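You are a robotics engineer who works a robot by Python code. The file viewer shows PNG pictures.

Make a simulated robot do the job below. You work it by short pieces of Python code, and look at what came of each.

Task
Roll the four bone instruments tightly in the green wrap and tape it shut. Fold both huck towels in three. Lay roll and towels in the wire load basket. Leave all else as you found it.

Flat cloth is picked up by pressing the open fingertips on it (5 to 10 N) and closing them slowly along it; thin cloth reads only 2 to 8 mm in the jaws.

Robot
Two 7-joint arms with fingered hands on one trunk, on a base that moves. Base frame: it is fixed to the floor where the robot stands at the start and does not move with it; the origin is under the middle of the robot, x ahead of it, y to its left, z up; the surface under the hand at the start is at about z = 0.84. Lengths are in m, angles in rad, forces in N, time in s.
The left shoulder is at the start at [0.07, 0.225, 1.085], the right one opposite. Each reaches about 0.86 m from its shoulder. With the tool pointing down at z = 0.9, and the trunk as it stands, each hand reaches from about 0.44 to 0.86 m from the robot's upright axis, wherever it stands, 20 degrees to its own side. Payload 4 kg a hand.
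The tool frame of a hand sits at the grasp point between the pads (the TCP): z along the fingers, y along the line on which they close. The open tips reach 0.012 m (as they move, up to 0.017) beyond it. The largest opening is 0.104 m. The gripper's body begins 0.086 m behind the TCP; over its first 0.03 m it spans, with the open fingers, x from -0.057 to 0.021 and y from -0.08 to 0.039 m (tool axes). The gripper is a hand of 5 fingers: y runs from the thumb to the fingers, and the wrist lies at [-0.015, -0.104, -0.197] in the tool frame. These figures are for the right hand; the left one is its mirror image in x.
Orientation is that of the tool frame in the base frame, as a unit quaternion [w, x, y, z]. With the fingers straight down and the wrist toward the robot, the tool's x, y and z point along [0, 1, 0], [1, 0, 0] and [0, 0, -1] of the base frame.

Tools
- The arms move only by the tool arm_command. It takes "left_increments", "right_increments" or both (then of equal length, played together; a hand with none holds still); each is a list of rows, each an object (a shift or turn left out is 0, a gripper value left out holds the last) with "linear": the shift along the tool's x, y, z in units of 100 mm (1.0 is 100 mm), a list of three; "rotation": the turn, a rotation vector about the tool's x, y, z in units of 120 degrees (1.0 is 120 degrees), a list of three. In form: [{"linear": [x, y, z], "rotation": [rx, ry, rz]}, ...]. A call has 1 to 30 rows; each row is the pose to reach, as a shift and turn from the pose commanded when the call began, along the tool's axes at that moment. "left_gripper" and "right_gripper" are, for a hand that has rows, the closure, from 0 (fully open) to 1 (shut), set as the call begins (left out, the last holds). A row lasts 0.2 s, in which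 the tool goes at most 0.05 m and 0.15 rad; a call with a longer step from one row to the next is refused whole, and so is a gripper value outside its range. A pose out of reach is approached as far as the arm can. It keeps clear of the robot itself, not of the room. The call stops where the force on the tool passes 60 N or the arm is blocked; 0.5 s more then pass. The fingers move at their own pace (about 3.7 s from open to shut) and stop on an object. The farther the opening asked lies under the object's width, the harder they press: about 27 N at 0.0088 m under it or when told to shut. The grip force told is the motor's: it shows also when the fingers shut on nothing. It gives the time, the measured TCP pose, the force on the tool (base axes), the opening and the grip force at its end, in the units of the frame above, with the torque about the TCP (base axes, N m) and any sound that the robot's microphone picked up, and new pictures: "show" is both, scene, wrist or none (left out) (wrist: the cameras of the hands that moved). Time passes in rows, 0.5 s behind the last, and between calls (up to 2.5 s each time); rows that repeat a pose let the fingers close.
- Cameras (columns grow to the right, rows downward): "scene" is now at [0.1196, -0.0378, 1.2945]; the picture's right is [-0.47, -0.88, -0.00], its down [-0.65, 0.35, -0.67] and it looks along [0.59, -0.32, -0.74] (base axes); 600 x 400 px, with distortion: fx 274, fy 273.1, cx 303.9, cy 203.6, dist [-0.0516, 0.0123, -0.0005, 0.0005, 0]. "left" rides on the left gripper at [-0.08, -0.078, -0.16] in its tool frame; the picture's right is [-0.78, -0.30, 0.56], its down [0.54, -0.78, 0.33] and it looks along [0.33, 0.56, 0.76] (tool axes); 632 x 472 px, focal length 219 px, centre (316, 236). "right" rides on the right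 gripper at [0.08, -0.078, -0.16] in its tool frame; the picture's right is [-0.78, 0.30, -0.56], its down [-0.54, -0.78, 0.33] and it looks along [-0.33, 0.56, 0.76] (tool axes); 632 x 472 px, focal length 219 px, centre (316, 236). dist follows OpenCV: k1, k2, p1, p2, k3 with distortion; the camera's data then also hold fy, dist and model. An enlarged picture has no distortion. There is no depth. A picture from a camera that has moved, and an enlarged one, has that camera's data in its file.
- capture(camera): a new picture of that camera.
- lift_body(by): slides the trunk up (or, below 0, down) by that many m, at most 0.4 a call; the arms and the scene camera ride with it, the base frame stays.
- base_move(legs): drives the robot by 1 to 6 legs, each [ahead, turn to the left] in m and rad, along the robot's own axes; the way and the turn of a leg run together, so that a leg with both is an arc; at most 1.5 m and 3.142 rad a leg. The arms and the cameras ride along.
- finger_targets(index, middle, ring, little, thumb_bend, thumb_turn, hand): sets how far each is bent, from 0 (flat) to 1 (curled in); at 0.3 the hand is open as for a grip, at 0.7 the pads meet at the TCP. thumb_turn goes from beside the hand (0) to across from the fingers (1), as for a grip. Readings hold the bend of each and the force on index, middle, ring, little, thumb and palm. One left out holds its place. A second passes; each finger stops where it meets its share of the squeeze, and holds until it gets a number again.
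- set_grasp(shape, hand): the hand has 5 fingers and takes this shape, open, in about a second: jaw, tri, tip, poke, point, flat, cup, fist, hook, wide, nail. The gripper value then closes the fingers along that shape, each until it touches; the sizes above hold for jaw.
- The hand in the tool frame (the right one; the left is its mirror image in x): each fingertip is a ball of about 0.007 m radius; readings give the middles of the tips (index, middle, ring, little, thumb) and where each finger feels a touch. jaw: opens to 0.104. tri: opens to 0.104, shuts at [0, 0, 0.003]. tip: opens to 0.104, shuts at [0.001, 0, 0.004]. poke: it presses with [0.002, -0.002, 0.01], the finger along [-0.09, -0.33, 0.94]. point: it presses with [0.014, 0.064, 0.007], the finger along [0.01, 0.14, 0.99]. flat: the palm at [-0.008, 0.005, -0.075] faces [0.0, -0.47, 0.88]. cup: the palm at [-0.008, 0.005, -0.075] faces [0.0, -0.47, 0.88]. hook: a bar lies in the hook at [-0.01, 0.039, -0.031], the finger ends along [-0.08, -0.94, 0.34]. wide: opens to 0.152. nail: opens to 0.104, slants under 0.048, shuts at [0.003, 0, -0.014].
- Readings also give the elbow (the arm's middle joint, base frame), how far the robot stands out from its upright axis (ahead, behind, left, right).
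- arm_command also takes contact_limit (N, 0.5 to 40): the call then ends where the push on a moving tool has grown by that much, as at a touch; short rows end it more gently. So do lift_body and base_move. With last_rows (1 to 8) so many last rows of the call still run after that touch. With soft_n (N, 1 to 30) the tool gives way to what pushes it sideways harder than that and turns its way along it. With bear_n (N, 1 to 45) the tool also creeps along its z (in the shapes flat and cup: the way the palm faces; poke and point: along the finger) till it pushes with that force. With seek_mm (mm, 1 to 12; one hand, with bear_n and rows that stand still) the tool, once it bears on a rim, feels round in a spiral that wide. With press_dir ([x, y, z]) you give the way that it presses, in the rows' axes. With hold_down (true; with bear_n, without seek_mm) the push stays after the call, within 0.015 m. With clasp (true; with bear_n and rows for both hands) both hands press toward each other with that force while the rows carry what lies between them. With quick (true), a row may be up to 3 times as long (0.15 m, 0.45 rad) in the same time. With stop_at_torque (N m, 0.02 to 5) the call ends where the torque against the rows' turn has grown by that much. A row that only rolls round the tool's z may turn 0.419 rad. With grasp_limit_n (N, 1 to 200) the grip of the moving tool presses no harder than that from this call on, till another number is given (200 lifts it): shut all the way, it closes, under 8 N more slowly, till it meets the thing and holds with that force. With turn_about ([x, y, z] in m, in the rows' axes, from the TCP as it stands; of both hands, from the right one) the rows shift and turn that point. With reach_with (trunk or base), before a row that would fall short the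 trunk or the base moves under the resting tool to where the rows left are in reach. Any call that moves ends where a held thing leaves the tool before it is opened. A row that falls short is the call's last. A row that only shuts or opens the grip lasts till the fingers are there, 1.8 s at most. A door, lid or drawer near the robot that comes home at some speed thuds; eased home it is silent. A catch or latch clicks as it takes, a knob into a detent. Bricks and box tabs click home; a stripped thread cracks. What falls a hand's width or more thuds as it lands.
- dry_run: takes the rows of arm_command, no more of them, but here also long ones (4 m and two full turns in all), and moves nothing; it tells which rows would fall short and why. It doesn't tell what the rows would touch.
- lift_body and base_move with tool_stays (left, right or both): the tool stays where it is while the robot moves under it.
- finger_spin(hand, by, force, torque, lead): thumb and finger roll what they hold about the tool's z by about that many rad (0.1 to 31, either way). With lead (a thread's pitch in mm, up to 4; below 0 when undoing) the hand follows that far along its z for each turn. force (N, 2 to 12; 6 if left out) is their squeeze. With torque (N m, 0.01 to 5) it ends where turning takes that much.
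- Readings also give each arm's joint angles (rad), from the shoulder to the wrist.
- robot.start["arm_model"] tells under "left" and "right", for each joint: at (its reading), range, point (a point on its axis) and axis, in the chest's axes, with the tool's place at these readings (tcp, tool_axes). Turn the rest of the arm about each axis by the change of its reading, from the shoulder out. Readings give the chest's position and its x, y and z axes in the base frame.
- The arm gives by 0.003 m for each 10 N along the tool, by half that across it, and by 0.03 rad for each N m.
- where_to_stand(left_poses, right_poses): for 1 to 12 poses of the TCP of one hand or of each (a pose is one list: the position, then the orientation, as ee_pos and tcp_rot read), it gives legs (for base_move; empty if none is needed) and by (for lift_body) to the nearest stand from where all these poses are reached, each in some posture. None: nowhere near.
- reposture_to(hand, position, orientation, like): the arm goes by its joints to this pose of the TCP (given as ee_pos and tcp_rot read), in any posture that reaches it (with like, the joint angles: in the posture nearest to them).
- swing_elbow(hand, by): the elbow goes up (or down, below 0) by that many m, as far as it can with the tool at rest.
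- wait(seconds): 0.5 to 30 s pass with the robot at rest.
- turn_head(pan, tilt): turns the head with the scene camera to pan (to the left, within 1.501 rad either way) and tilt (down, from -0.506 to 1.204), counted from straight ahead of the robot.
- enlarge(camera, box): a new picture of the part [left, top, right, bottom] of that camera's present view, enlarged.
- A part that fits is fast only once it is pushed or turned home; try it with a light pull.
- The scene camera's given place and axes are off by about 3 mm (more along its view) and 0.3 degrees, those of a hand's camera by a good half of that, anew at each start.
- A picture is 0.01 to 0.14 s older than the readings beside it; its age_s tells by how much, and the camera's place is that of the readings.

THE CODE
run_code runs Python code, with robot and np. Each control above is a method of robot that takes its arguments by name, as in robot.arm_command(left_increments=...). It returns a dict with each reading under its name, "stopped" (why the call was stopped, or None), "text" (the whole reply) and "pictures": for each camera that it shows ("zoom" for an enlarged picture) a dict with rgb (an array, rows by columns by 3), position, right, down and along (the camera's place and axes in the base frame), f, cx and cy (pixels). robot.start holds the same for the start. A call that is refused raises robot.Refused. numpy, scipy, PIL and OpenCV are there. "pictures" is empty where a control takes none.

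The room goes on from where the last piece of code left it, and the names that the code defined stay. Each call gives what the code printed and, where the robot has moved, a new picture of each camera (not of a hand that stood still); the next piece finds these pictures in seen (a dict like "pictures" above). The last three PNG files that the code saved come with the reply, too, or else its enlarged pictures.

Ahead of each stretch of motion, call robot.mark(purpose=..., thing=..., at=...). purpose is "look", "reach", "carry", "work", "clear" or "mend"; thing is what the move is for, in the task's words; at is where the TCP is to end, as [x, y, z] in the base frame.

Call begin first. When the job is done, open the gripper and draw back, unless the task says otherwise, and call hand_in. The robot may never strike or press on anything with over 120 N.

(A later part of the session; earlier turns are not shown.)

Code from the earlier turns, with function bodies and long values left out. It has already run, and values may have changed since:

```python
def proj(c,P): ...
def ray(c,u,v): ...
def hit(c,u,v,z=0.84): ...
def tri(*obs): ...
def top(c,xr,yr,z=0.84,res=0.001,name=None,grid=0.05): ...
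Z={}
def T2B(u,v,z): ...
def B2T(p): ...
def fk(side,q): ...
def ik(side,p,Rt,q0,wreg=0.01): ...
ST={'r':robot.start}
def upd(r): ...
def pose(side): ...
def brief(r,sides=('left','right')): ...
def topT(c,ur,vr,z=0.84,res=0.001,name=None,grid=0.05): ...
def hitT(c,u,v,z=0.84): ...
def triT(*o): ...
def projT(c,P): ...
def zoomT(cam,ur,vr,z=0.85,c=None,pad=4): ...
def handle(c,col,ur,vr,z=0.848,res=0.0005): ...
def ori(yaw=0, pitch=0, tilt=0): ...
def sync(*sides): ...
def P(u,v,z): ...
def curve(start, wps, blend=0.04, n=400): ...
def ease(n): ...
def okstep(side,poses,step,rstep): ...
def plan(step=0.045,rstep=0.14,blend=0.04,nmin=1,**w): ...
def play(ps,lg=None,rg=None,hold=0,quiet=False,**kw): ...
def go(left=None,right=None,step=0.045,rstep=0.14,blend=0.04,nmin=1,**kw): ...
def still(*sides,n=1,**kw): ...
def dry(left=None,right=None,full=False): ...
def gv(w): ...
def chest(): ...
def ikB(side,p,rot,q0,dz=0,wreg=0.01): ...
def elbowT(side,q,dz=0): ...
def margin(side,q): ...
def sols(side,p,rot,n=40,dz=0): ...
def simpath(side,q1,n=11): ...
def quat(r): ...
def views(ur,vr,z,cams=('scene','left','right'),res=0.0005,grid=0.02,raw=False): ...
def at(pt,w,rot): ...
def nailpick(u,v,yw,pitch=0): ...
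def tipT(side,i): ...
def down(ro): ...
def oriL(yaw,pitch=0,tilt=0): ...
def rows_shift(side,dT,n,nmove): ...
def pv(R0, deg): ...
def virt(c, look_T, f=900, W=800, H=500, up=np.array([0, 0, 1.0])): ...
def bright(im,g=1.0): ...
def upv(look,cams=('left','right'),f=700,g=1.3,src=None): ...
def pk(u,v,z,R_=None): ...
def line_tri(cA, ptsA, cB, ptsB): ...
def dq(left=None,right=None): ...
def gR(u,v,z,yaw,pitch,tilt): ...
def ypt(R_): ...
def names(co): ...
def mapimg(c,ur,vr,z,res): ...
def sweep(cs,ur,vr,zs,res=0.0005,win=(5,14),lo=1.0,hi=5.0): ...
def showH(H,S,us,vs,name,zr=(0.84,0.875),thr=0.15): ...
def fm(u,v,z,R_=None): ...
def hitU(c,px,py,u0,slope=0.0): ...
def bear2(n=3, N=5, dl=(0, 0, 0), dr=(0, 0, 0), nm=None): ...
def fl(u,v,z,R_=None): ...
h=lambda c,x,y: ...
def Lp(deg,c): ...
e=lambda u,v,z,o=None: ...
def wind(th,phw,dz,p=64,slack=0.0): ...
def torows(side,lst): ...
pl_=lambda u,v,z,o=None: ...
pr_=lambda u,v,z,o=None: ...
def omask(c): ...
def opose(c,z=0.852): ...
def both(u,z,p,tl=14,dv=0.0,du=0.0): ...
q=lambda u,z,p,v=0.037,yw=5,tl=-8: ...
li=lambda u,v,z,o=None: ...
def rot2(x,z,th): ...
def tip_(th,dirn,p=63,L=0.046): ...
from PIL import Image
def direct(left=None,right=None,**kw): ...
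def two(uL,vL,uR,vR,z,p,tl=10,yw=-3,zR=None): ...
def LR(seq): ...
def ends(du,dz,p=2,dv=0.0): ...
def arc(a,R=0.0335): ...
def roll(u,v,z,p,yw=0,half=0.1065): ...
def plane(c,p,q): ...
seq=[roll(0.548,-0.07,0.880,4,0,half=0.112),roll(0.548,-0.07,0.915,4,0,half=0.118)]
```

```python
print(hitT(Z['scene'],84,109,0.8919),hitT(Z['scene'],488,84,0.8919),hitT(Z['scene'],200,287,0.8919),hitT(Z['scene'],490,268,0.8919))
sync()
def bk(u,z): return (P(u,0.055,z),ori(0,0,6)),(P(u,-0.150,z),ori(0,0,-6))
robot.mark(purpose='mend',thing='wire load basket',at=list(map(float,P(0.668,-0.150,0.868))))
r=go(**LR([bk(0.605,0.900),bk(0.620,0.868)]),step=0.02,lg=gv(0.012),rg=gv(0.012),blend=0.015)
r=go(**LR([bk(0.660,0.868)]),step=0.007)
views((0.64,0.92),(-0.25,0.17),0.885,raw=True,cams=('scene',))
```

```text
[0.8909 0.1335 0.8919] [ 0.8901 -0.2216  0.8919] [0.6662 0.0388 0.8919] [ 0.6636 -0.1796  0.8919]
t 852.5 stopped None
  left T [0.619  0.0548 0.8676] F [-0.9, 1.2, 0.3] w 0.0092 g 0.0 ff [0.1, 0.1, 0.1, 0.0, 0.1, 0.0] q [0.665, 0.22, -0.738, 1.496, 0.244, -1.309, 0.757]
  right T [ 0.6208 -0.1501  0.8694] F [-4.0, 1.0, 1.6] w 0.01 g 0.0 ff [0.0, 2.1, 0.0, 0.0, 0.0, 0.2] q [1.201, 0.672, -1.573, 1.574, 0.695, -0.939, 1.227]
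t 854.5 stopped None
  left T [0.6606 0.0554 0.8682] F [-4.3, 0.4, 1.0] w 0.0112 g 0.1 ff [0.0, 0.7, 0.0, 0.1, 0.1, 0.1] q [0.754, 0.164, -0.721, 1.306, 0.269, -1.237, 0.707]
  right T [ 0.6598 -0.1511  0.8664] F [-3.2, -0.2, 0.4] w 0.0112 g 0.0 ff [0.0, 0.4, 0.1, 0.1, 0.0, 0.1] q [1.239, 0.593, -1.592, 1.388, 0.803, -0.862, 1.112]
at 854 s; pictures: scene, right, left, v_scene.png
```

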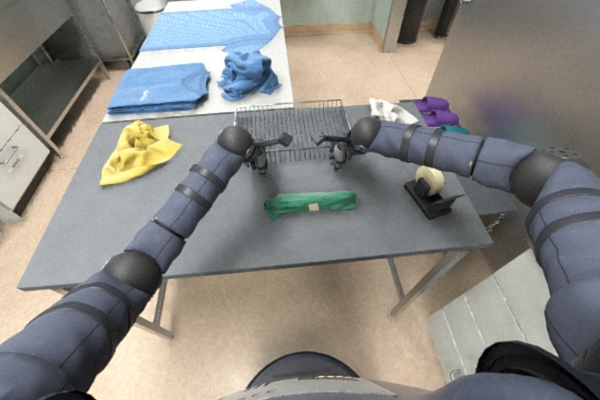

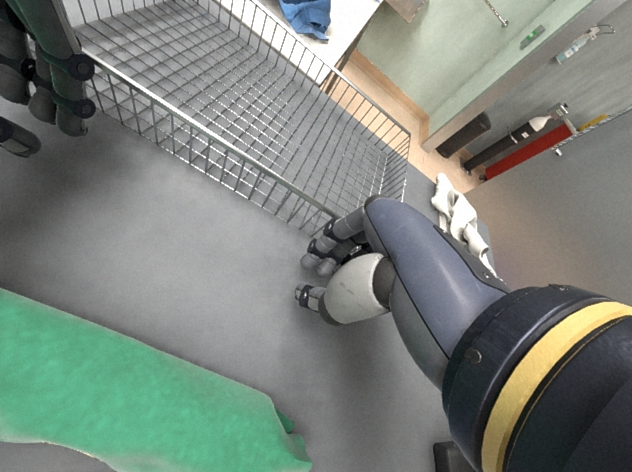

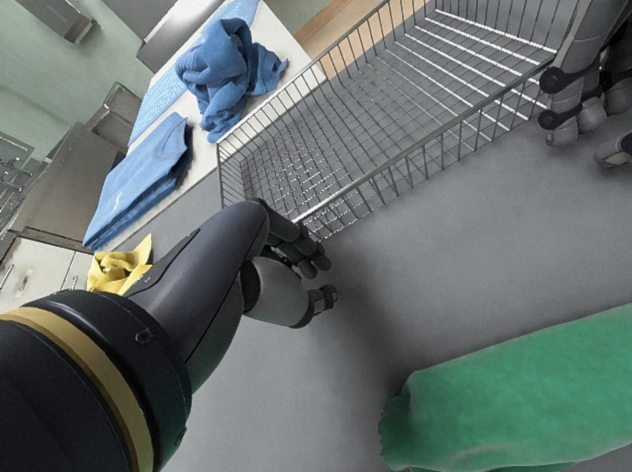

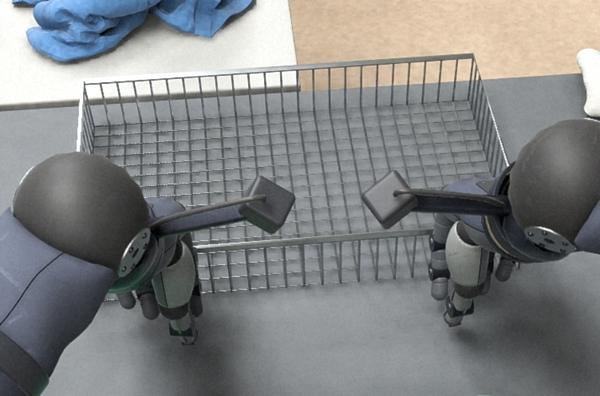

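```python
print(hitT(Z['scene'],84,85,0.8919),hitT(Z['scene'],473,56,0.8919),hitT(Z['scene'],200,248,0.8919),hitT(Z['scene'],420,232,0.8919))
sync()
oR=ori(0,0,0)
robot.mark(purpose='work',thing='tape',at=list(map(float,P(0.545,-0.070,0.875))))
r=go(left=[(P(0.640,0.070,0.890),ori(0,0,8)),(P(0.600,0.200,0.950),ori(0,5,12)),(P(0.560,0.300,0.980),ori(0,10,15))],
     right=[(P(0.635,-0.145,0.890),ori(0,0,-4)),(P(0.560,-0.085,0.905),oR),(P(0.545,-0.068,0.890),oR)],step=0.035,rg=gv(0.004),blend=0.02)
r=go(right=[(P(0.545,-0.068,0.878),oR)],step=0.006)
r=still('right',n=9,bear_n=8); sync()
print([np.round(tipT('right',i),4) for i in range(5)])
robot.mark(purpose='clear',thing='roll',at=list(map(float,P(0.52,-0.20,0.97))))
r=go(right=[(P(0.545,-0.070,0.905),oR),(P(0.530,-0.19,0.965),ori(0,5,-12))],step=0.035,blend=0.02)
views((0.49,0.61),(-0.21,0.07),0.855,raw=True,cams=('scene','right'))
```

```text
[0.9259 0.1346 0.8919] [ 0.9334 -0.2185  0.8919] [0.7069 0.0369 0.8919] [ 0.7071 -0.1347  0.8919]
t 856.9 stopped None
  left T [0.5607 0.2998 0.9802] F [-1.2, -0.2, 1.6] w 0.0112 g 0.1 ff [0.0, 0.0, 0.0, 0.0, 0.0, 0.0] q [0.309, 0.871, -0.185, 1.955, 0.845, -1.114, 0.513]
  right T [ 0.545  -0.0674  0.8905] F [-0.9, -0.5, 0.3] w 0.0036 g 0.1 ff [0.0, 0.0, 0.1, 0.1, 0.0, 0.0] q [1.234, 0.525, -1.625, 1.82, 0.581, -1.316, 1.464]
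t 858.0 stopped None
  right T [ 0.5455 -0.0676  0.8782] F [-2.1, -0.4, 0.9] w 0.0036 g 0.0 ff [0.0, 0.1, 0.0, 0.0, 0.1, 0.1] q [1.211, 0.524, -1.634, 1.801, 0.559, -1.29, 1.461]
t 860.0 stopped None
  right T [ 0.5442 -0.0667  0.8737] F [-3.7, 1.2, 8.3] w 0.0028 g 0.1 ff [0.0, 0.0, 0.0, 0.1, 0.1, 0.1] q [1.201, 0.522, -1.635, 1.796, 0.545, -1.281, 1.466]
[array([ 0.5532, -0.0607,  0.8701]), array([ 0.5528, -0.0777,  0.8693]), array([ 0.5525, -0.0943,  0.8733]), array([ 0.5563, -0.1086,  0.8856]), array([ 0.5338, -0.0668,  0.8706])]
t 862.0 stopped None
  right T [ 0.5308 -0.1903  0.962 ] F [-1.6, 1.1, -1.1] w 0.0032 g 0.0 ff [0.0, 0.0, 0.1, 0.0, 0.0, 0.1] q [1.239, 1.056, -1.497, 2.098, 0.689, -0.99, 1.33]
at 862 s; pictures: scene, right, left, v_scene.png, v_right.png
```

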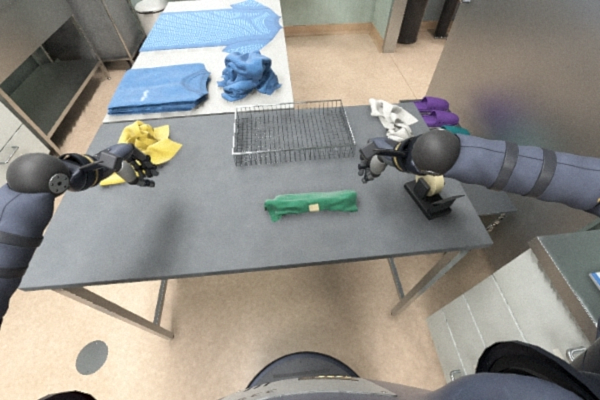

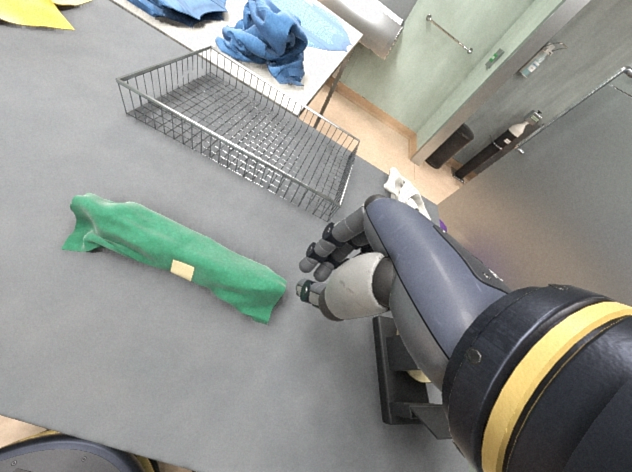

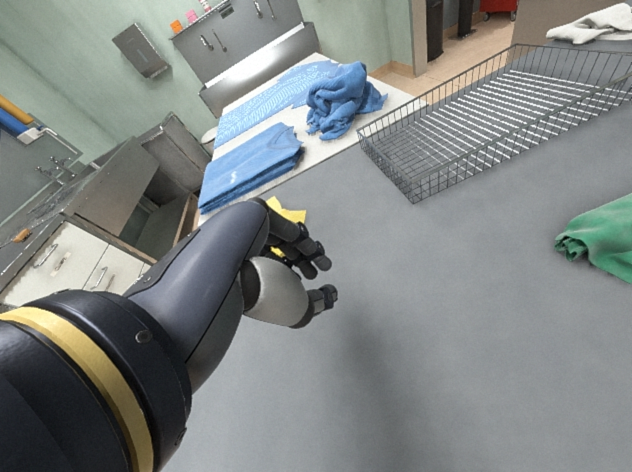

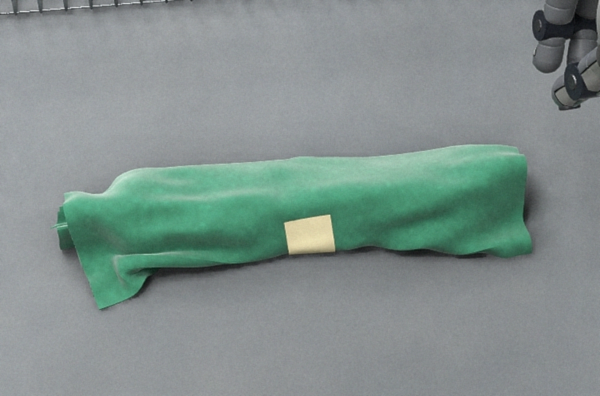

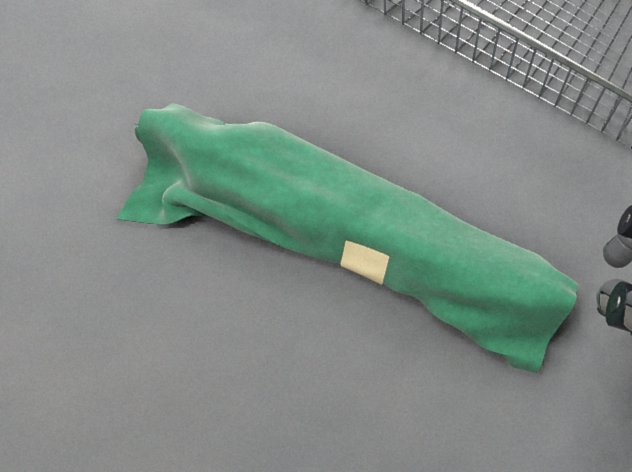

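```python
views((0.70,0.98),(-0.52,-0.30),0.86,raw=True,cams=('scene',)); Zw=Z['scene']; Image.fromarray(Zw['rgb']).resize((1200,792),Image.LANCZOS).save('w.png')
views((0.66,0.98),(0.28,0.58),0.86,raw=True,cams=('scene',)); Zy=Z['scene']; Image.fromarray(Zy['rgb']).resize((1200,792),Image.LANCZOS).save('y.png')
print(ST['r']['stands out'])
```

```text
[0.61, 0.27, 0.56, 0.57]
at 862 s; pictures: w.png, v_scene.png, y.png
```

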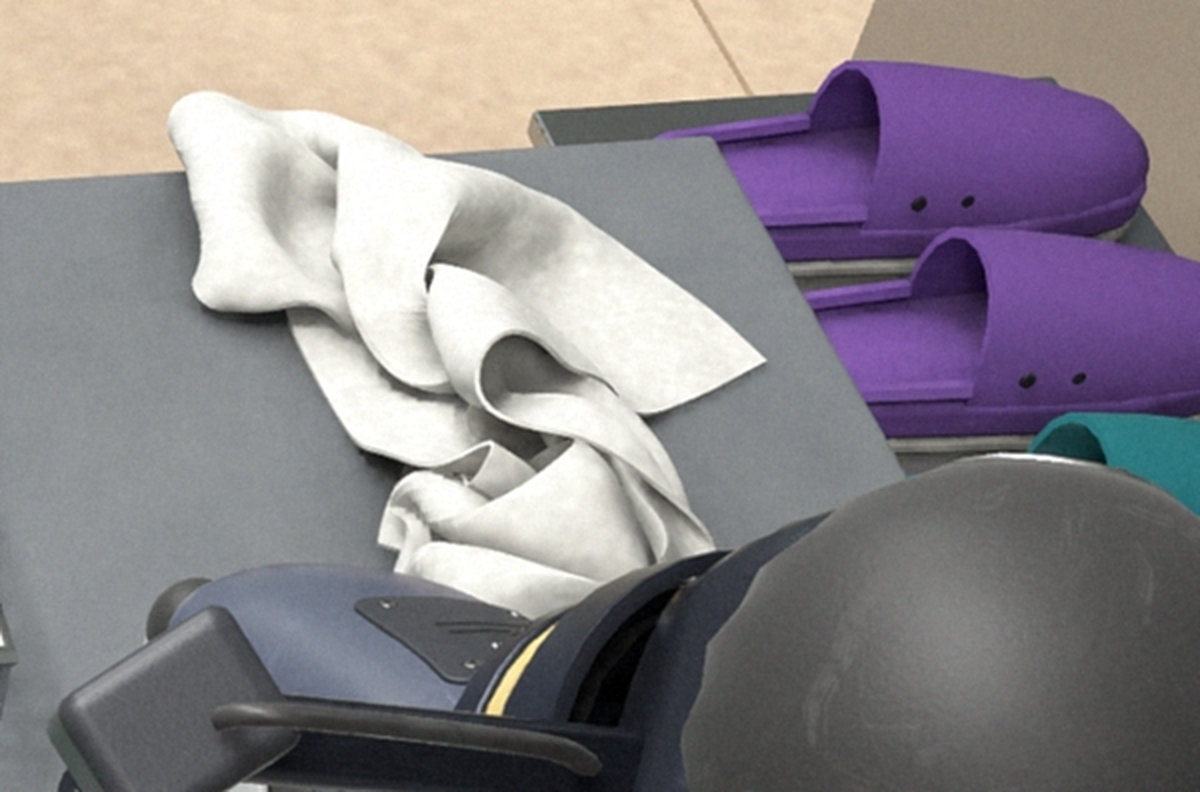

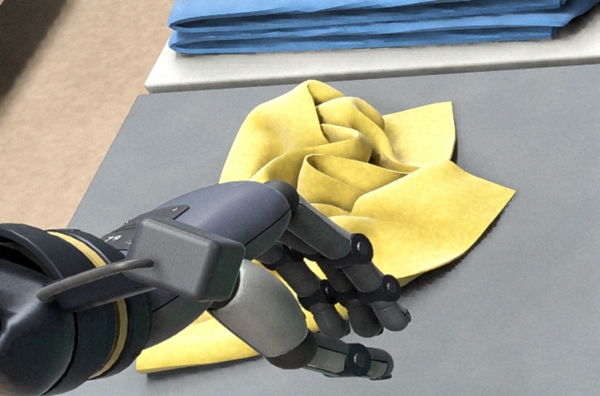

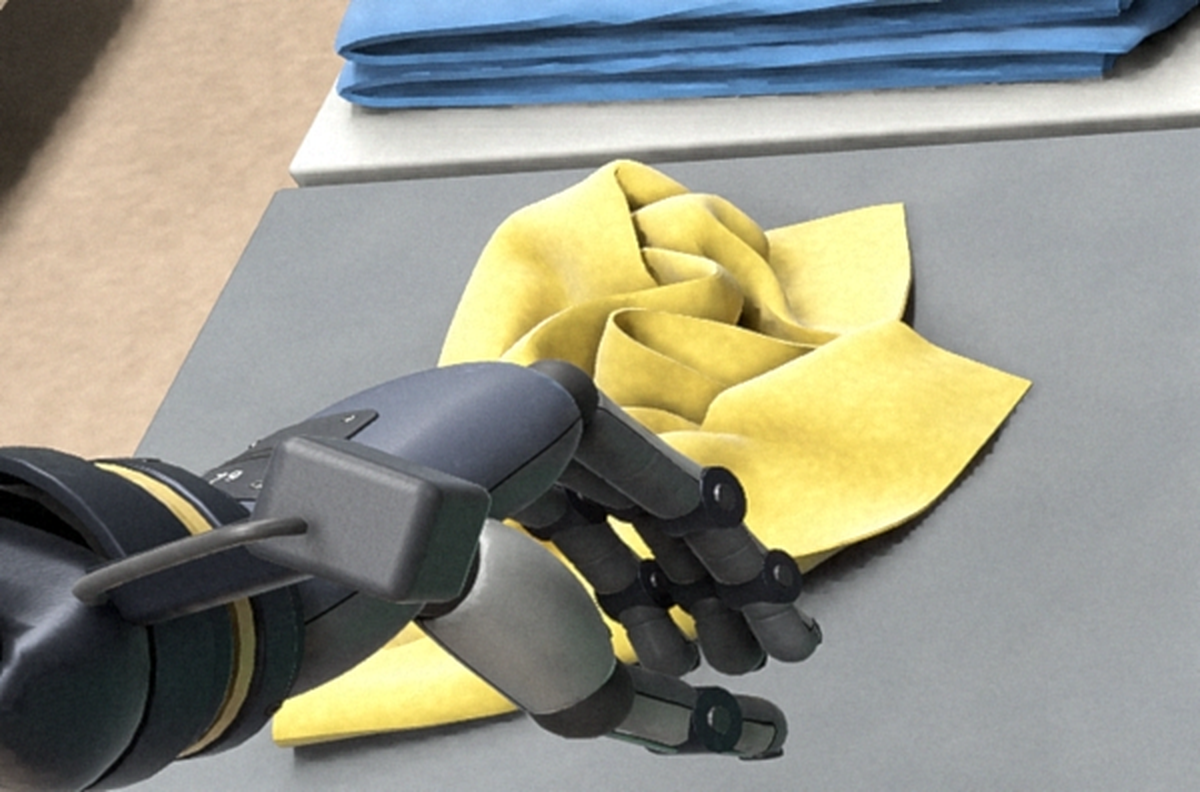

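```python
for n_,p_ in (('A',(515.5,191.5)),('B',(451.5,102.5)),('bend',(448.5,161)),('e1',(460,257)),('nearleft',(137,372)),('top',(310,80))):
    print(n_,hitT(Zy,*p_,0.847))
for n_,p_ in (('wA',(382.5,180)),('wB',(178.5,223.5)),('wfar',(100,47))):
    print(n_,hitT(Zw,*p_,0.847))
A=hitT(Zy,515.5,191.5,0.847)
for yw in (-20,20,60,90):
    print(yw,dq(left=[(P(A[0],A[1]+0.03,0.90),ori(yw,5,5)),(P(A[0],A[1]+0.03,0.853),ori(yw,2,5))]))
```

```text
A [0.8147 0.3102 0.847 ]
B [0.9218 0.3749 0.847 ]
bend [0.8532 0.3644 0.847 ]
e1 [0.7514 0.3379 0.847 ]
nearleft [0.6678 0.5241 0.847 ]
top [0.9612 0.4902 0.847 ]
wA [ 0.8555 -0.4796  0.847 ]
wB [ 0.8299 -0.3526  0.847 ]
wfar [ 0.9998 -0.3506  0.847 ]
-20 left hand would fall short: row 7, 8, 9 (row 7: the arm is stretched; short by 0.035 m and 0.052 rad; no clear posture reaches the last pose from here; it does with the base 0.1 m ahead and 0.0 to the left and the trunk moved by -0.15; with reach_with the robo
20 left hand would fall short: row 8, 9 (row 8: the arm is stretched; short by 0.026 m and 0.035 rad; the last pose is in reach with the trunk moved by -0.15 m; with reach_with the robot looks for a place from which the rows are in reach)
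60 left hand would fall short: row 9, 10, 11 (row 9: the arm is stretched; short by 0.019 m and 0.087 rad; no clear posture reaches the last pose from here; it does with the base 0.1 m ahead and 0.0 to the left; with reach_with the robot looks for a place from wh
90 left hand would fall short: row 11, 12, 13, 14 (row 11: the arm is stretched; short by 0.022 m and 0.122 rad; no clear posture reaches the last pose from here; it does with the base 0.2 m ahead and 0.0 to the left; with reach_with the robot looks for a place f
at 862 s; pictures: scene
```

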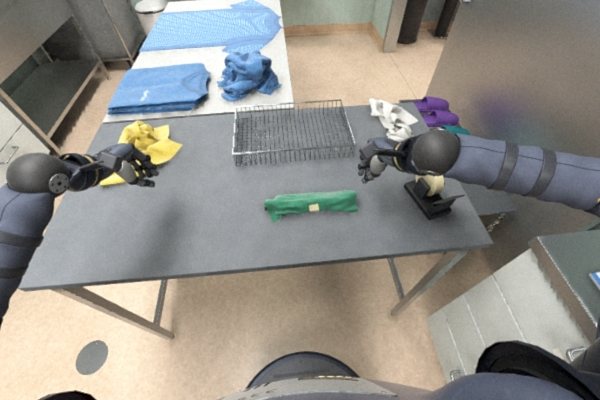

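```python
def pq(p,o):
    x,y,z,w=o.as_quat(); return [float(a) for a in (*p,w,x,y,z)]
for yw in (-70,-30,0,30):
    r=robot.where_to_stand(right_poses=[pq(P(0.862,-0.455,0.853),ori(yw,2,-4))])
    print(yw,r['text'][:200])
r=robot.where_to_stand(right_poses=[pq(P(0.84,-0.37,0.853),ori(-30,2,-4))]); print(r['text'][:200])
topT(Zw,(0.74,1.0),(-0.54,-0.30),z=0.85,res=0.0003,name='t_w.png',grid=0.02)
r=robot.capture(camera='right'); Image.fromarray(r['pictures']['right']['rgb']).save('r.png')
```

```text
-70 legs: [[0.0, -0.321], [0.2372, 0.0], [0.0, 0.321]]
by: -0.1
-30 legs: [[0.0, -0.321], [0.2372, 0.0], [0.0, 0.321]]
by: 0.0
0 legs: [[0.0, -0.588], [0.2704, 0.0], [0.0, 0.588]]
by: 0.0
30 legs: [[0.0, -0.244], [0.3092, 0.0], [0.0, 0.244]]
by: 0.0
legs: [[0.225, 0.0]]
by: 0.0
at 862 s; pictures: scene, t_w.png, r.png
```

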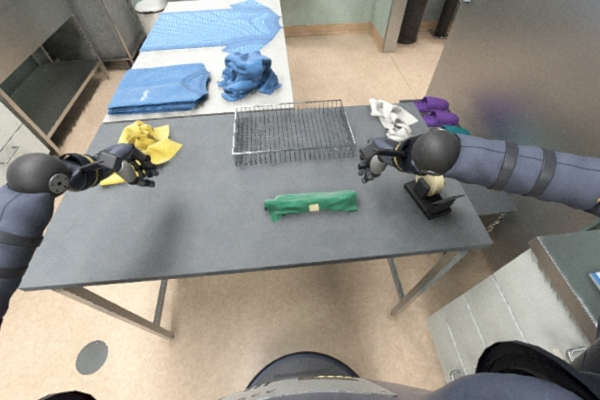

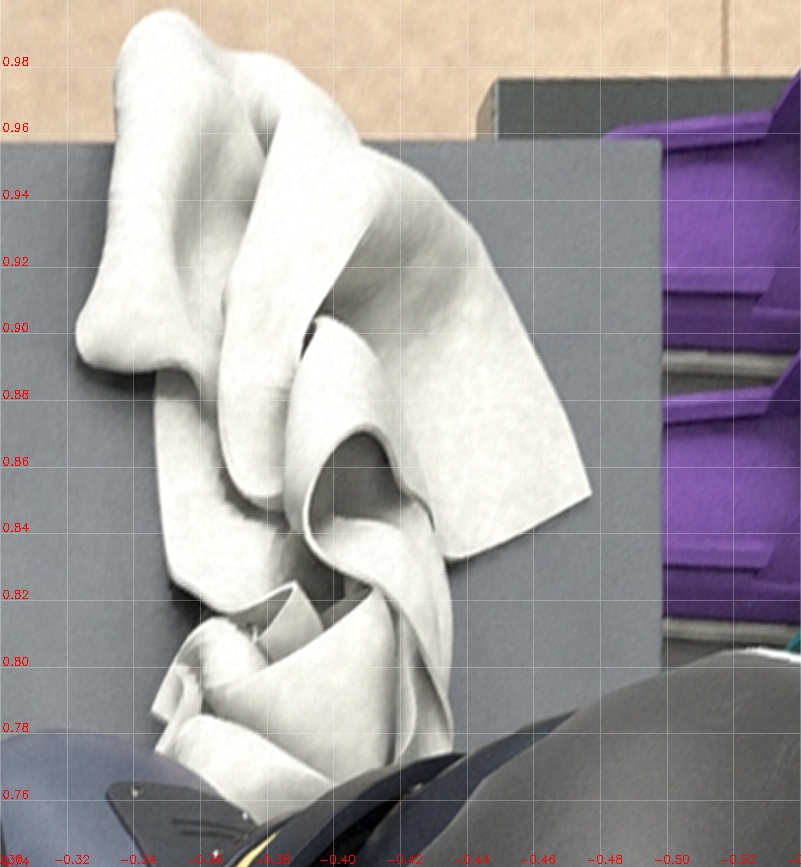

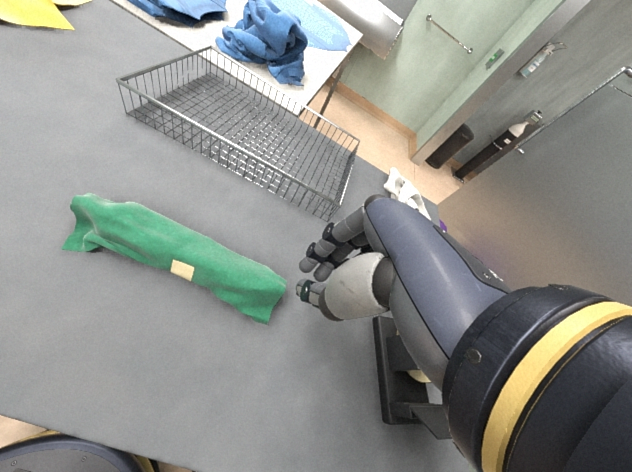

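```python
robot.mark(purpose='reach',thing='white huck towel',at=list(map(float,P(0.879,-0.446,0.853))))
r=robot.base_move(legs=[[0.15,0.0]]); upd(r); sync(); print(r['stopped'],r['robot x, y, heading'],r['stands out'])
print(B2T(pose('left')[0]),B2T(pose('right')[0]))
oR=ori(24,3,-4)
path=[(P(0.78,-0.36,0.965),ori(12,8,-8)),(P(0.872,-0.449,0.915),oR)]
print(dq(right=path+[(P(0.879,-0.446,0.853),oR)]))
```

```text
None [0.1477, -0.0402, -0.263] [0.61, 0.27, 0.56, 0.57]
[0.7138 0.2992 0.9789] [ 0.6832 -0.1914  0.9605]
right hand would fall short: row 9, 10, 11 (row 9: the arm is stretched; short by 0.006 m and 0.0 rad; the last pose is in reach with the trunk moved by -0.1 m; with reach_with the robot looks for a place from which the rows are in reach)
at 864 s; pictures: scene, right, left
```

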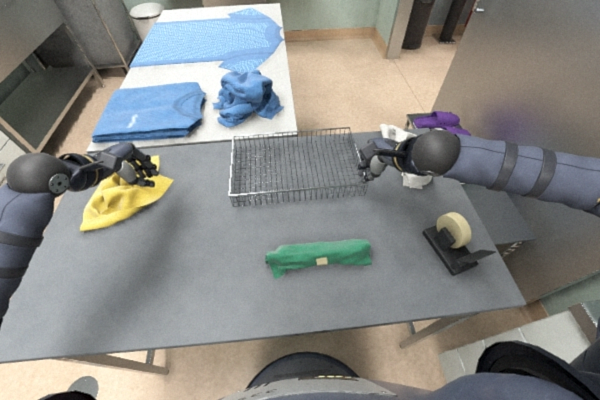

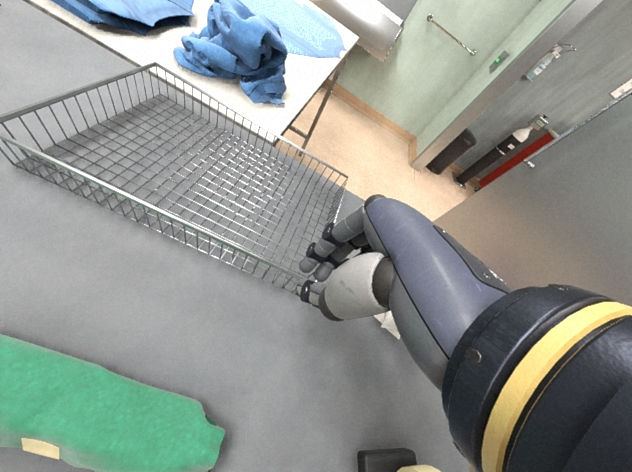

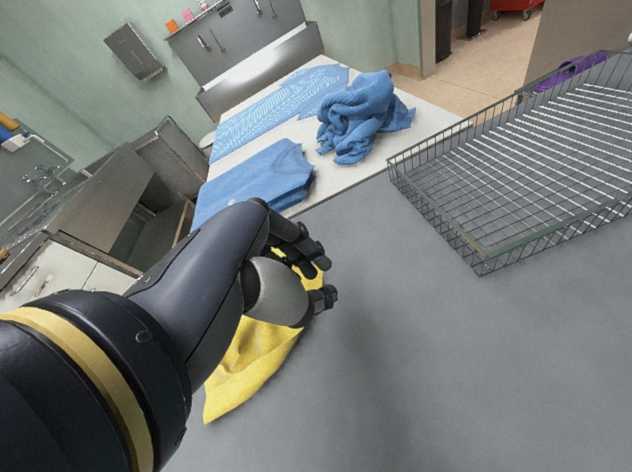

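```python
for yw,p,tl in ((24,4,0),(15,4,-2),(10,4,-2),(24,6,0),(15,5,2),(0,4,0)):
    o=ori(yw,p,tl)
    print(yw,p,tl,dq(right=[(P(0.78,-0.36,0.965),ori(12,8,-4)),(P(0.872,-0.449,0.915),o),(P(0.878,-0.448,0.848),o)])[:110])
```

```text
24 4 0 right hand would fall short: row 10, 11 (row 10: the arm is stretched; short by 0.015 m and 0.0 rad; the last 
15 4 -2 right hand would fall short: row 11 (row 11: the arm is stretched; short by 0.004 m and 0.0 rad; the last pose
10 4 -2 every row is in reach
24 6 0 right hand would fall short: row 10, 11 (row 10: the arm is stretched; short by 0.007 m and 0.0 rad; the last 
15 5 2 every row is in reach
0 4 0 every row is in reach
at 864 s; pictures: scene
```

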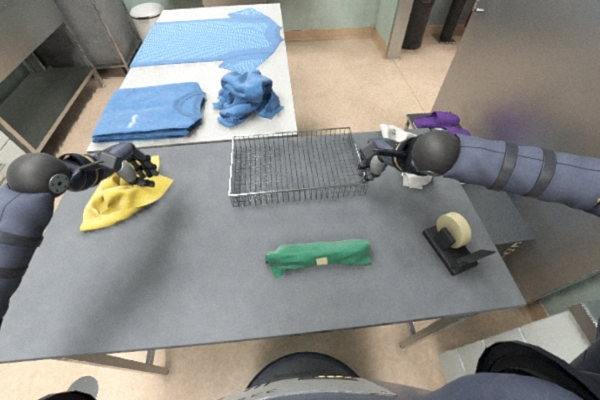

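```python
oR=ori(8,4,-1)
r=go(right=[(P(0.78,-0.36,0.965),ori(6,8,-4)),(P(0.870,-0.449,0.915),oR)],step=0.04,rg=gv(0.034),blend=0.03)
views((0.74,0.97),(-0.51,-0.31),0.85,raw=True,cams=('scene','right'))
topT(Z['right'],(0.76,0.98),(-0.52,-0.32),z=0.845,res=0.0003,name='t_w.png',grid=0.02)
```

```text
t 866.2 stopped None
  right T [ 0.8689 -0.4492  0.9166] F [-1.8, 3.9, -0.6] w 0.0312 g 0.0 ff [0.0, 0.0, 0.0, 0.0, 0.0, 0.1] q [1.267, 0.812, -1.417, 0.78, 1.684, -0.679, -0.288]
at 866 s; pictures: scene, right, v_scene.png, v_right.png, t_w.png
```

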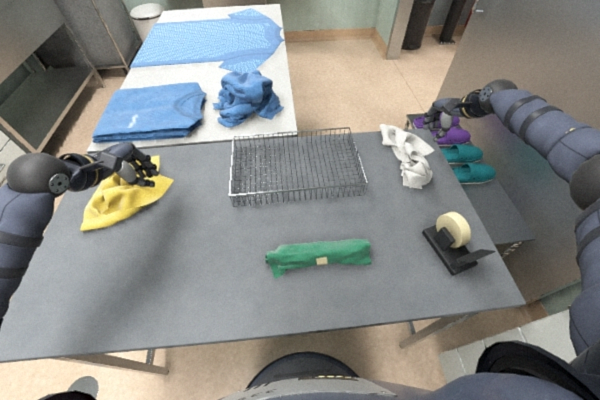

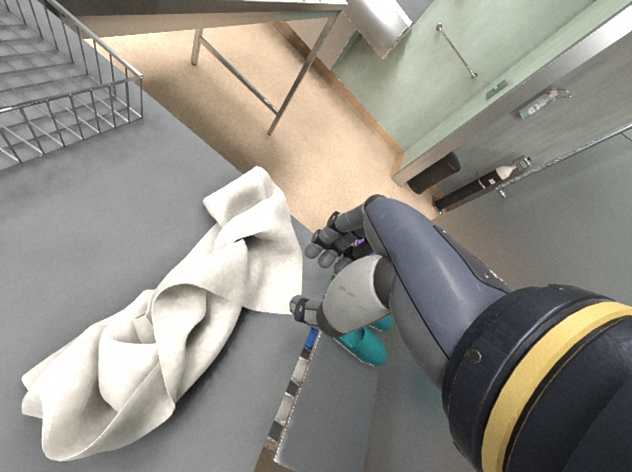

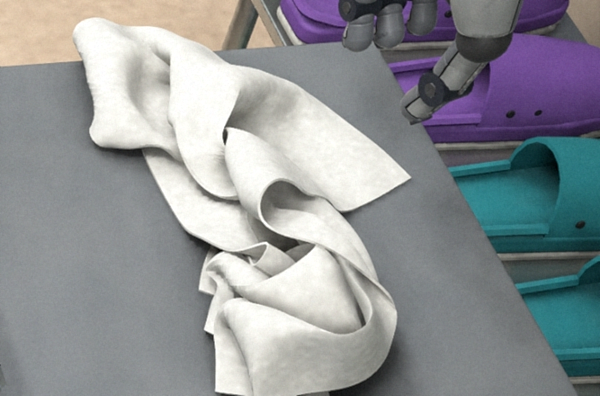

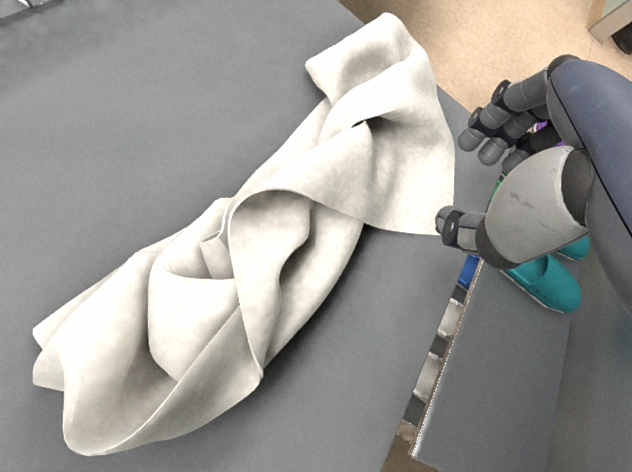

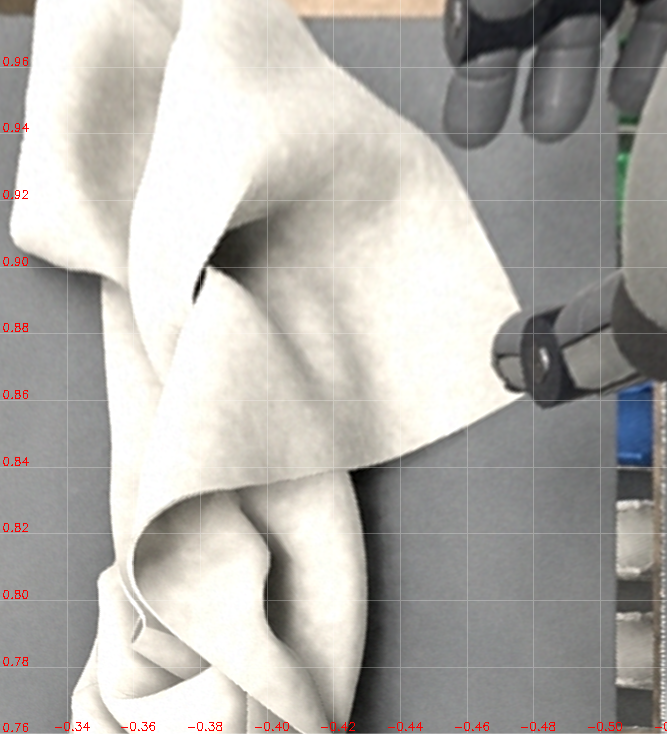

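```python
oR=ori(14,3,-2)
robot.mark(purpose='reach',thing='white huck towel',at=list(map(float,P(0.883,-0.448,0.853))))
r=robot.lift_body(by=-0.07,tool_stays='both'); upd(r); sync(); print(r['stopped'],B2T(pose('left')[0]),B2T(pose('right')[0]))
path=[(P(0.882,-0.448,0.885),oR),(P(0.883,-0.448,0.8555),oR)]
d=dq(right=path+[(P(0.883,-0.448,0.845),oR)]); print(d)
if d.startswith('every'):
    r=go(right=path,step=0.015,rg=gv(0.033),blend=0.01)
    r=still('right',n=4,bear_n=7); sync()
    print([np.round(tipT('right',i),4) for i in (0,1,4)])
    views((0.80,0.95),(-0.51,-0.38),0.85,raw=True,cams=('scene','right'))
```

```text
None [0.7122 0.2989 0.981 ] [ 0.8688 -0.4495  0.9177]
every row is in reach
t 869.4 stopped None
  right T [ 0.8825 -0.4474  0.8546] F [-1.9, 0.4, 1.8] w 0.0312 g 0.1 ff [0.1, 0.0, 0.1, 0.1, 0.1, 0.0] q [1.286, 0.672, -1.319, 0.489, 1.824, -0.817, -0.623]
t 870.7 stopped None
  right T [ 0.8837 -0.4477  0.8542] F [-3.4, 1.5, 5.2] w 0.0316 g 0.0 ff [0.0, 0.1, 0.0, 0.0, 0.0, 0.1] q [1.29, 0.646, -1.307, 0.438, 1.836, -0.833, -0.667]
[array([ 0.9044, -0.4358,  0.8515]), array([ 0.9104, -0.4515,  0.8515]), array([ 0.8591, -0.4537,  0.8502])]
at 871 s; pictures: scene, right, v_scene.png, v_right.png
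```

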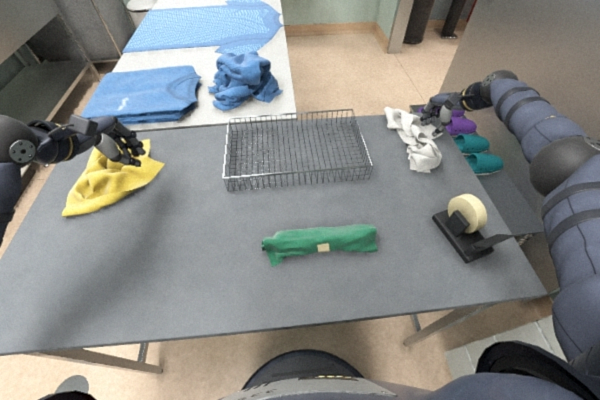

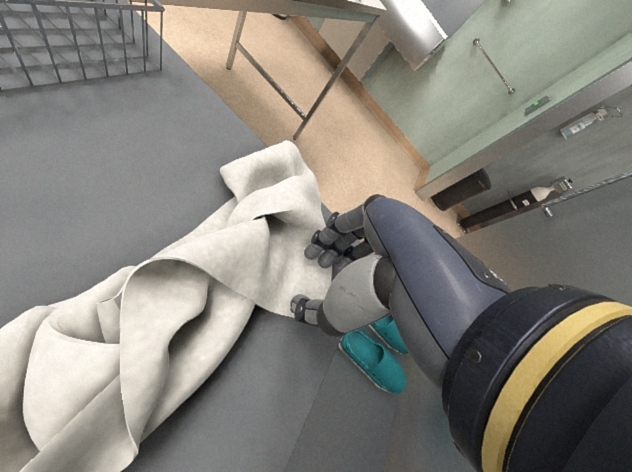

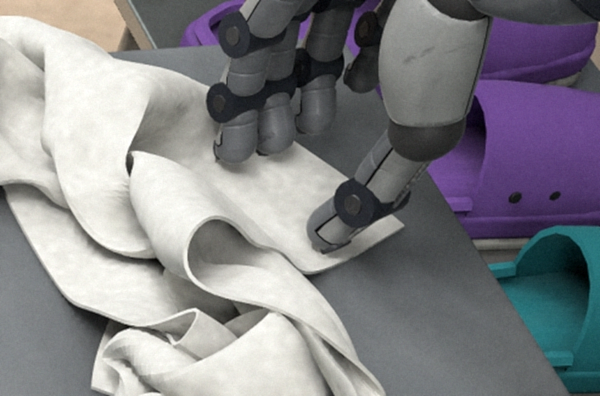

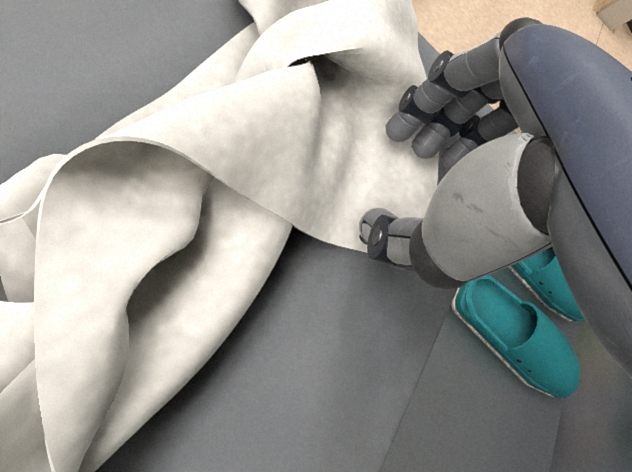

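```python
r=still('right',n=3,bear_n=8); sync()
r=still('right',n=10,bear_n=8,rg=1.0,grasp_limit_n=7); sync()
r=still('right',n=2,rg=1.0,grasp_limit_n=18); sync()
robot.mark(purpose='carry',thing='white huck towel',at=list(map(float,P(0.865,-0.44,0.915))))
r=go(right=[(P(0.880,-0.446,0.875),oR),(P(0.865,-0.440,0.915),ori(14,10,-2))],step=0.015,grasp_limit_n=18)
views((0.74,0.97),(-0.51,-0.33),0.88,raw=True,cams=('scene','right'))
```

```text
t 871.5 stopped None
  right T [ 0.8836 -0.4475  0.8539] F [-3.7, 1.5, 7.7] w 0.032 g 0.0 ff [0.1, 0.1, 0.0, 0.0, 0.0, 0.1] q [1.29, 0.642, -1.304, 0.431, 1.836, -0.833, -0.67]
t 875.7 stopped None
  right T [ 0.8837 -0.4476  0.8528] F [-2.3, 0.6, 7.7] w 0.0 g 7.4 ff [0.1, 0.0, 0.0, 0.0, 0.0, 0.0] q [1.285, 0.648, -1.302, 0.44, 1.834, -0.827, -0.668]
t 876.5 stopped None
  right T [ 0.8837 -0.4481  0.8528] F [-1.6, 0.3, 6.9] w 0.0 g 18.0 ff [0.0, 0.0, 0.1, 0.0, 0.1, 0.1] q [1.285, 0.648, -1.302, 0.44, 1.833, -0.826, -0.668]
t 878.3 stopped None
  right T [ 0.8645 -0.4397  0.9105] F [-0.3, 0.9, -3.2] w 0.0 g 2.3 ff [0.0, 0.0, 0.1, 0.0, 0.0, 0.0] q [1.285, 0.92, -1.314, 0.944, 1.728, -0.716, -0.382]
at 878 s; pictures: scene, right, v_scene.png, v_right.png
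```

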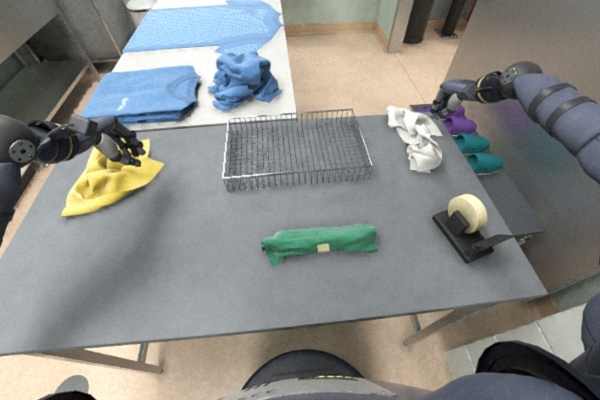

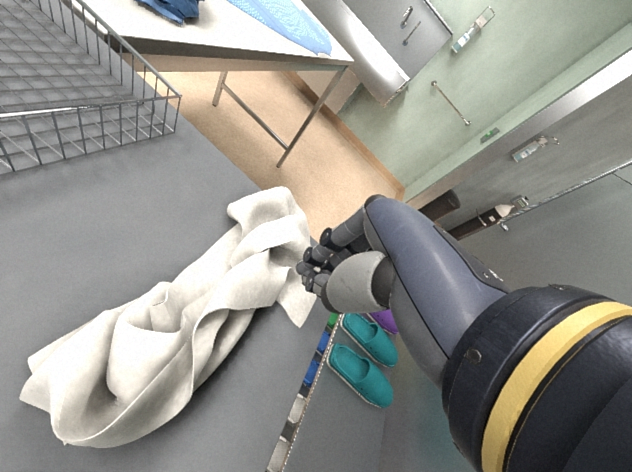

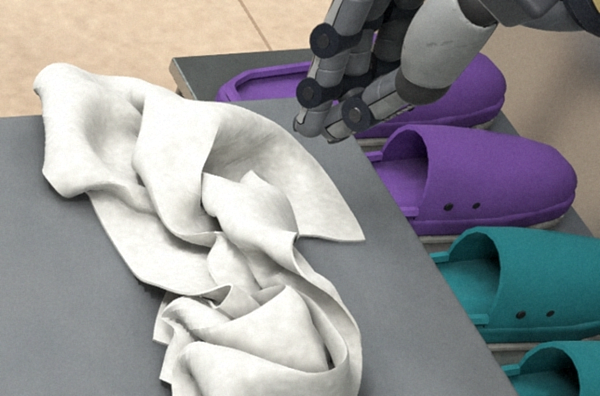

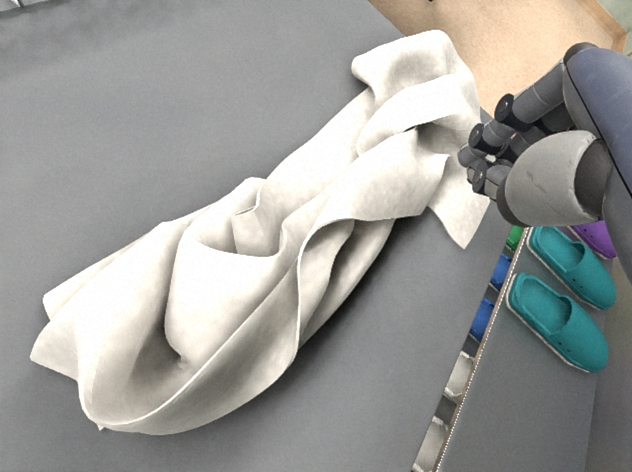

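```python
print('corner',triT((Z['scene'],364,240),(Z['right'],464,249)))
print('edge bend',triT((Z['scene'],297,235),(Z['right'],428,205)))
print('tent',triT((Z['scene'],250,172),(Z['right'],448,154)))
topT(Z['right'],(0.76,0.98),(-0.52,-0.32),z=0.845,res=0.0003,name='t_w.png',grid=0.02)
topT(Z['scene'],(0.76,0.98),(-0.52,-0.32),z=0.845,res=0.0003,name='t_w2.png',grid=0.02)
```

```text
corner (array([ 0.861 , -0.4815,  0.8367]), array([0.0007, 0.0007]))
edge bend (array([ 0.8614, -0.4411,  0.8456]), array([0.0034, 0.0034]))
tent (array([ 0.8985, -0.4286,  0.8555]), array([0.0021, 0.0021]))
at 878 s; pictures: t_w.png, t_w2.png
```

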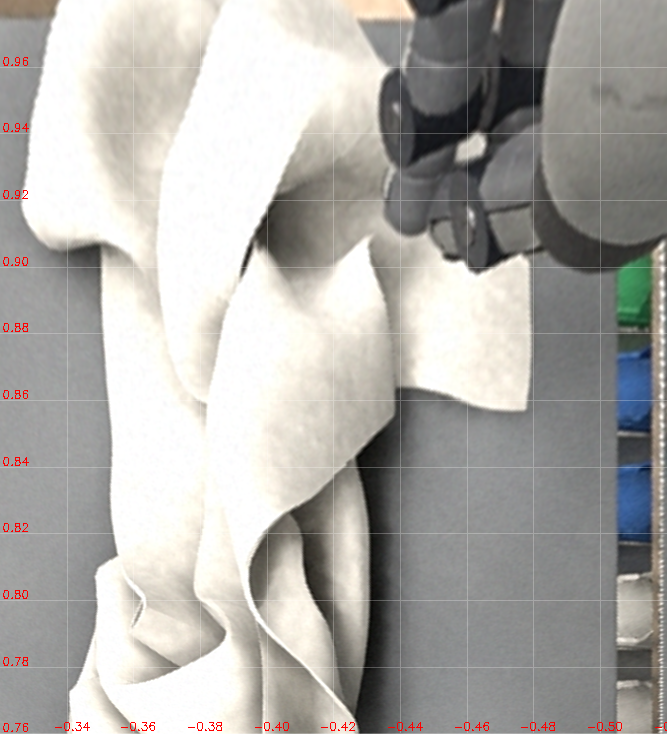

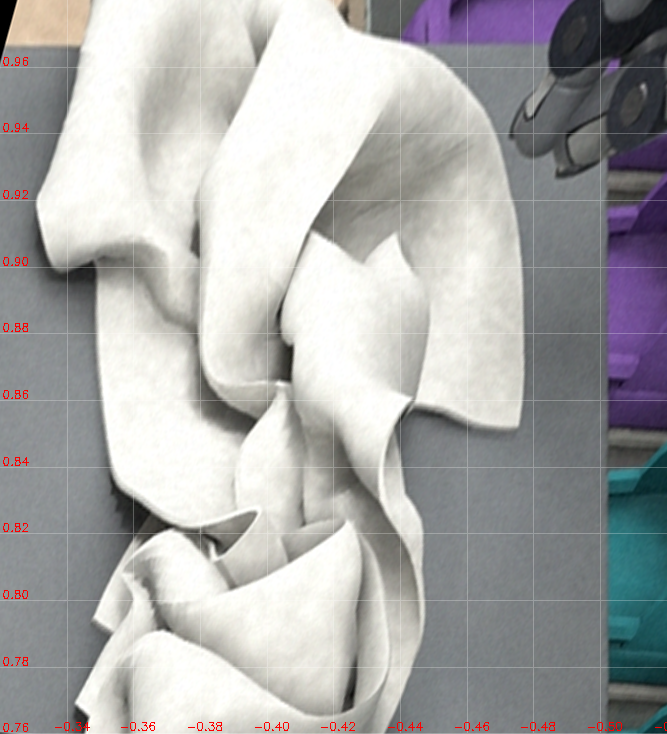

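```python
robot.mark(purpose='mend',thing='white huck towel',at=list(map(float,P(0.897,-0.457,0.853))))
r=robot.base_move(legs=[[0.0,0.26]],tool_stays='right'); upd(r); sync(); print(r['stopped'],r['robot x, y, heading'],B2T(pose('right')[0]),r['right_joint angles'])
oR=ori(2,2,-2)
path=[(P(0.893,-0.457,0.895),oR),(P(0.897,-0.457,0.875),oR),(P(0.897,-0.457,0.853),oR)]
d=dq(right=path+[(P(0.897,-0.457,0.845),oR)]); print(d)
if d.startswith('every'):
    r=go(right=path,step=0.008,rg=gv(0.048),blend=0.01)
    r=still('right',n=5,bear_n=9); sync()
    print([np.round(tipT('right',i),4) for i in (0,1,4)],ST['r'].get('right_touch'))
    views((0.80,0.96),(-0.51,-0.38),0.85,raw=True,cams=('scene','right'))
```

```text
None [0.148, -0.0402, -0.009] [ 0.8646 -0.4409  0.9102] [1.082, 1.379, -1.23, 1.189, 1.826, -0.616, -0.342]
every row is in reach
t 885.3 stopped None
  right T [ 0.8974 -0.4575  0.8543] F [-2.8, 0.0, 2.5] w 0.0484 g 0.1 ff [0.0, 0.0, 0.0, 0.0, 0.1, 0.0] q [1.112, 1.159, -1.257, 0.883, 1.621, -0.691, -0.133]
t 886.9 stopped None
  right T [ 0.8967 -0.4563  0.8539] F [-2.0, -2.9, 9.1] w 0.0476 g 0.1 ff [0.1, 0.0, 0.0, 0.0, 0.0, 0.0] q [1.115, 1.148, -1.257, 0.869, 1.618, -0.705, -0.136]
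[array([ 0.9271, -0.4493,  0.8512]), array([ 0.9284, -0.4663,  0.8499]), array([ 0.8651, -0.4579,  0.8491])] None
at 887 s; pictures: scene, right, left, v_scene.png, v_right.png
```

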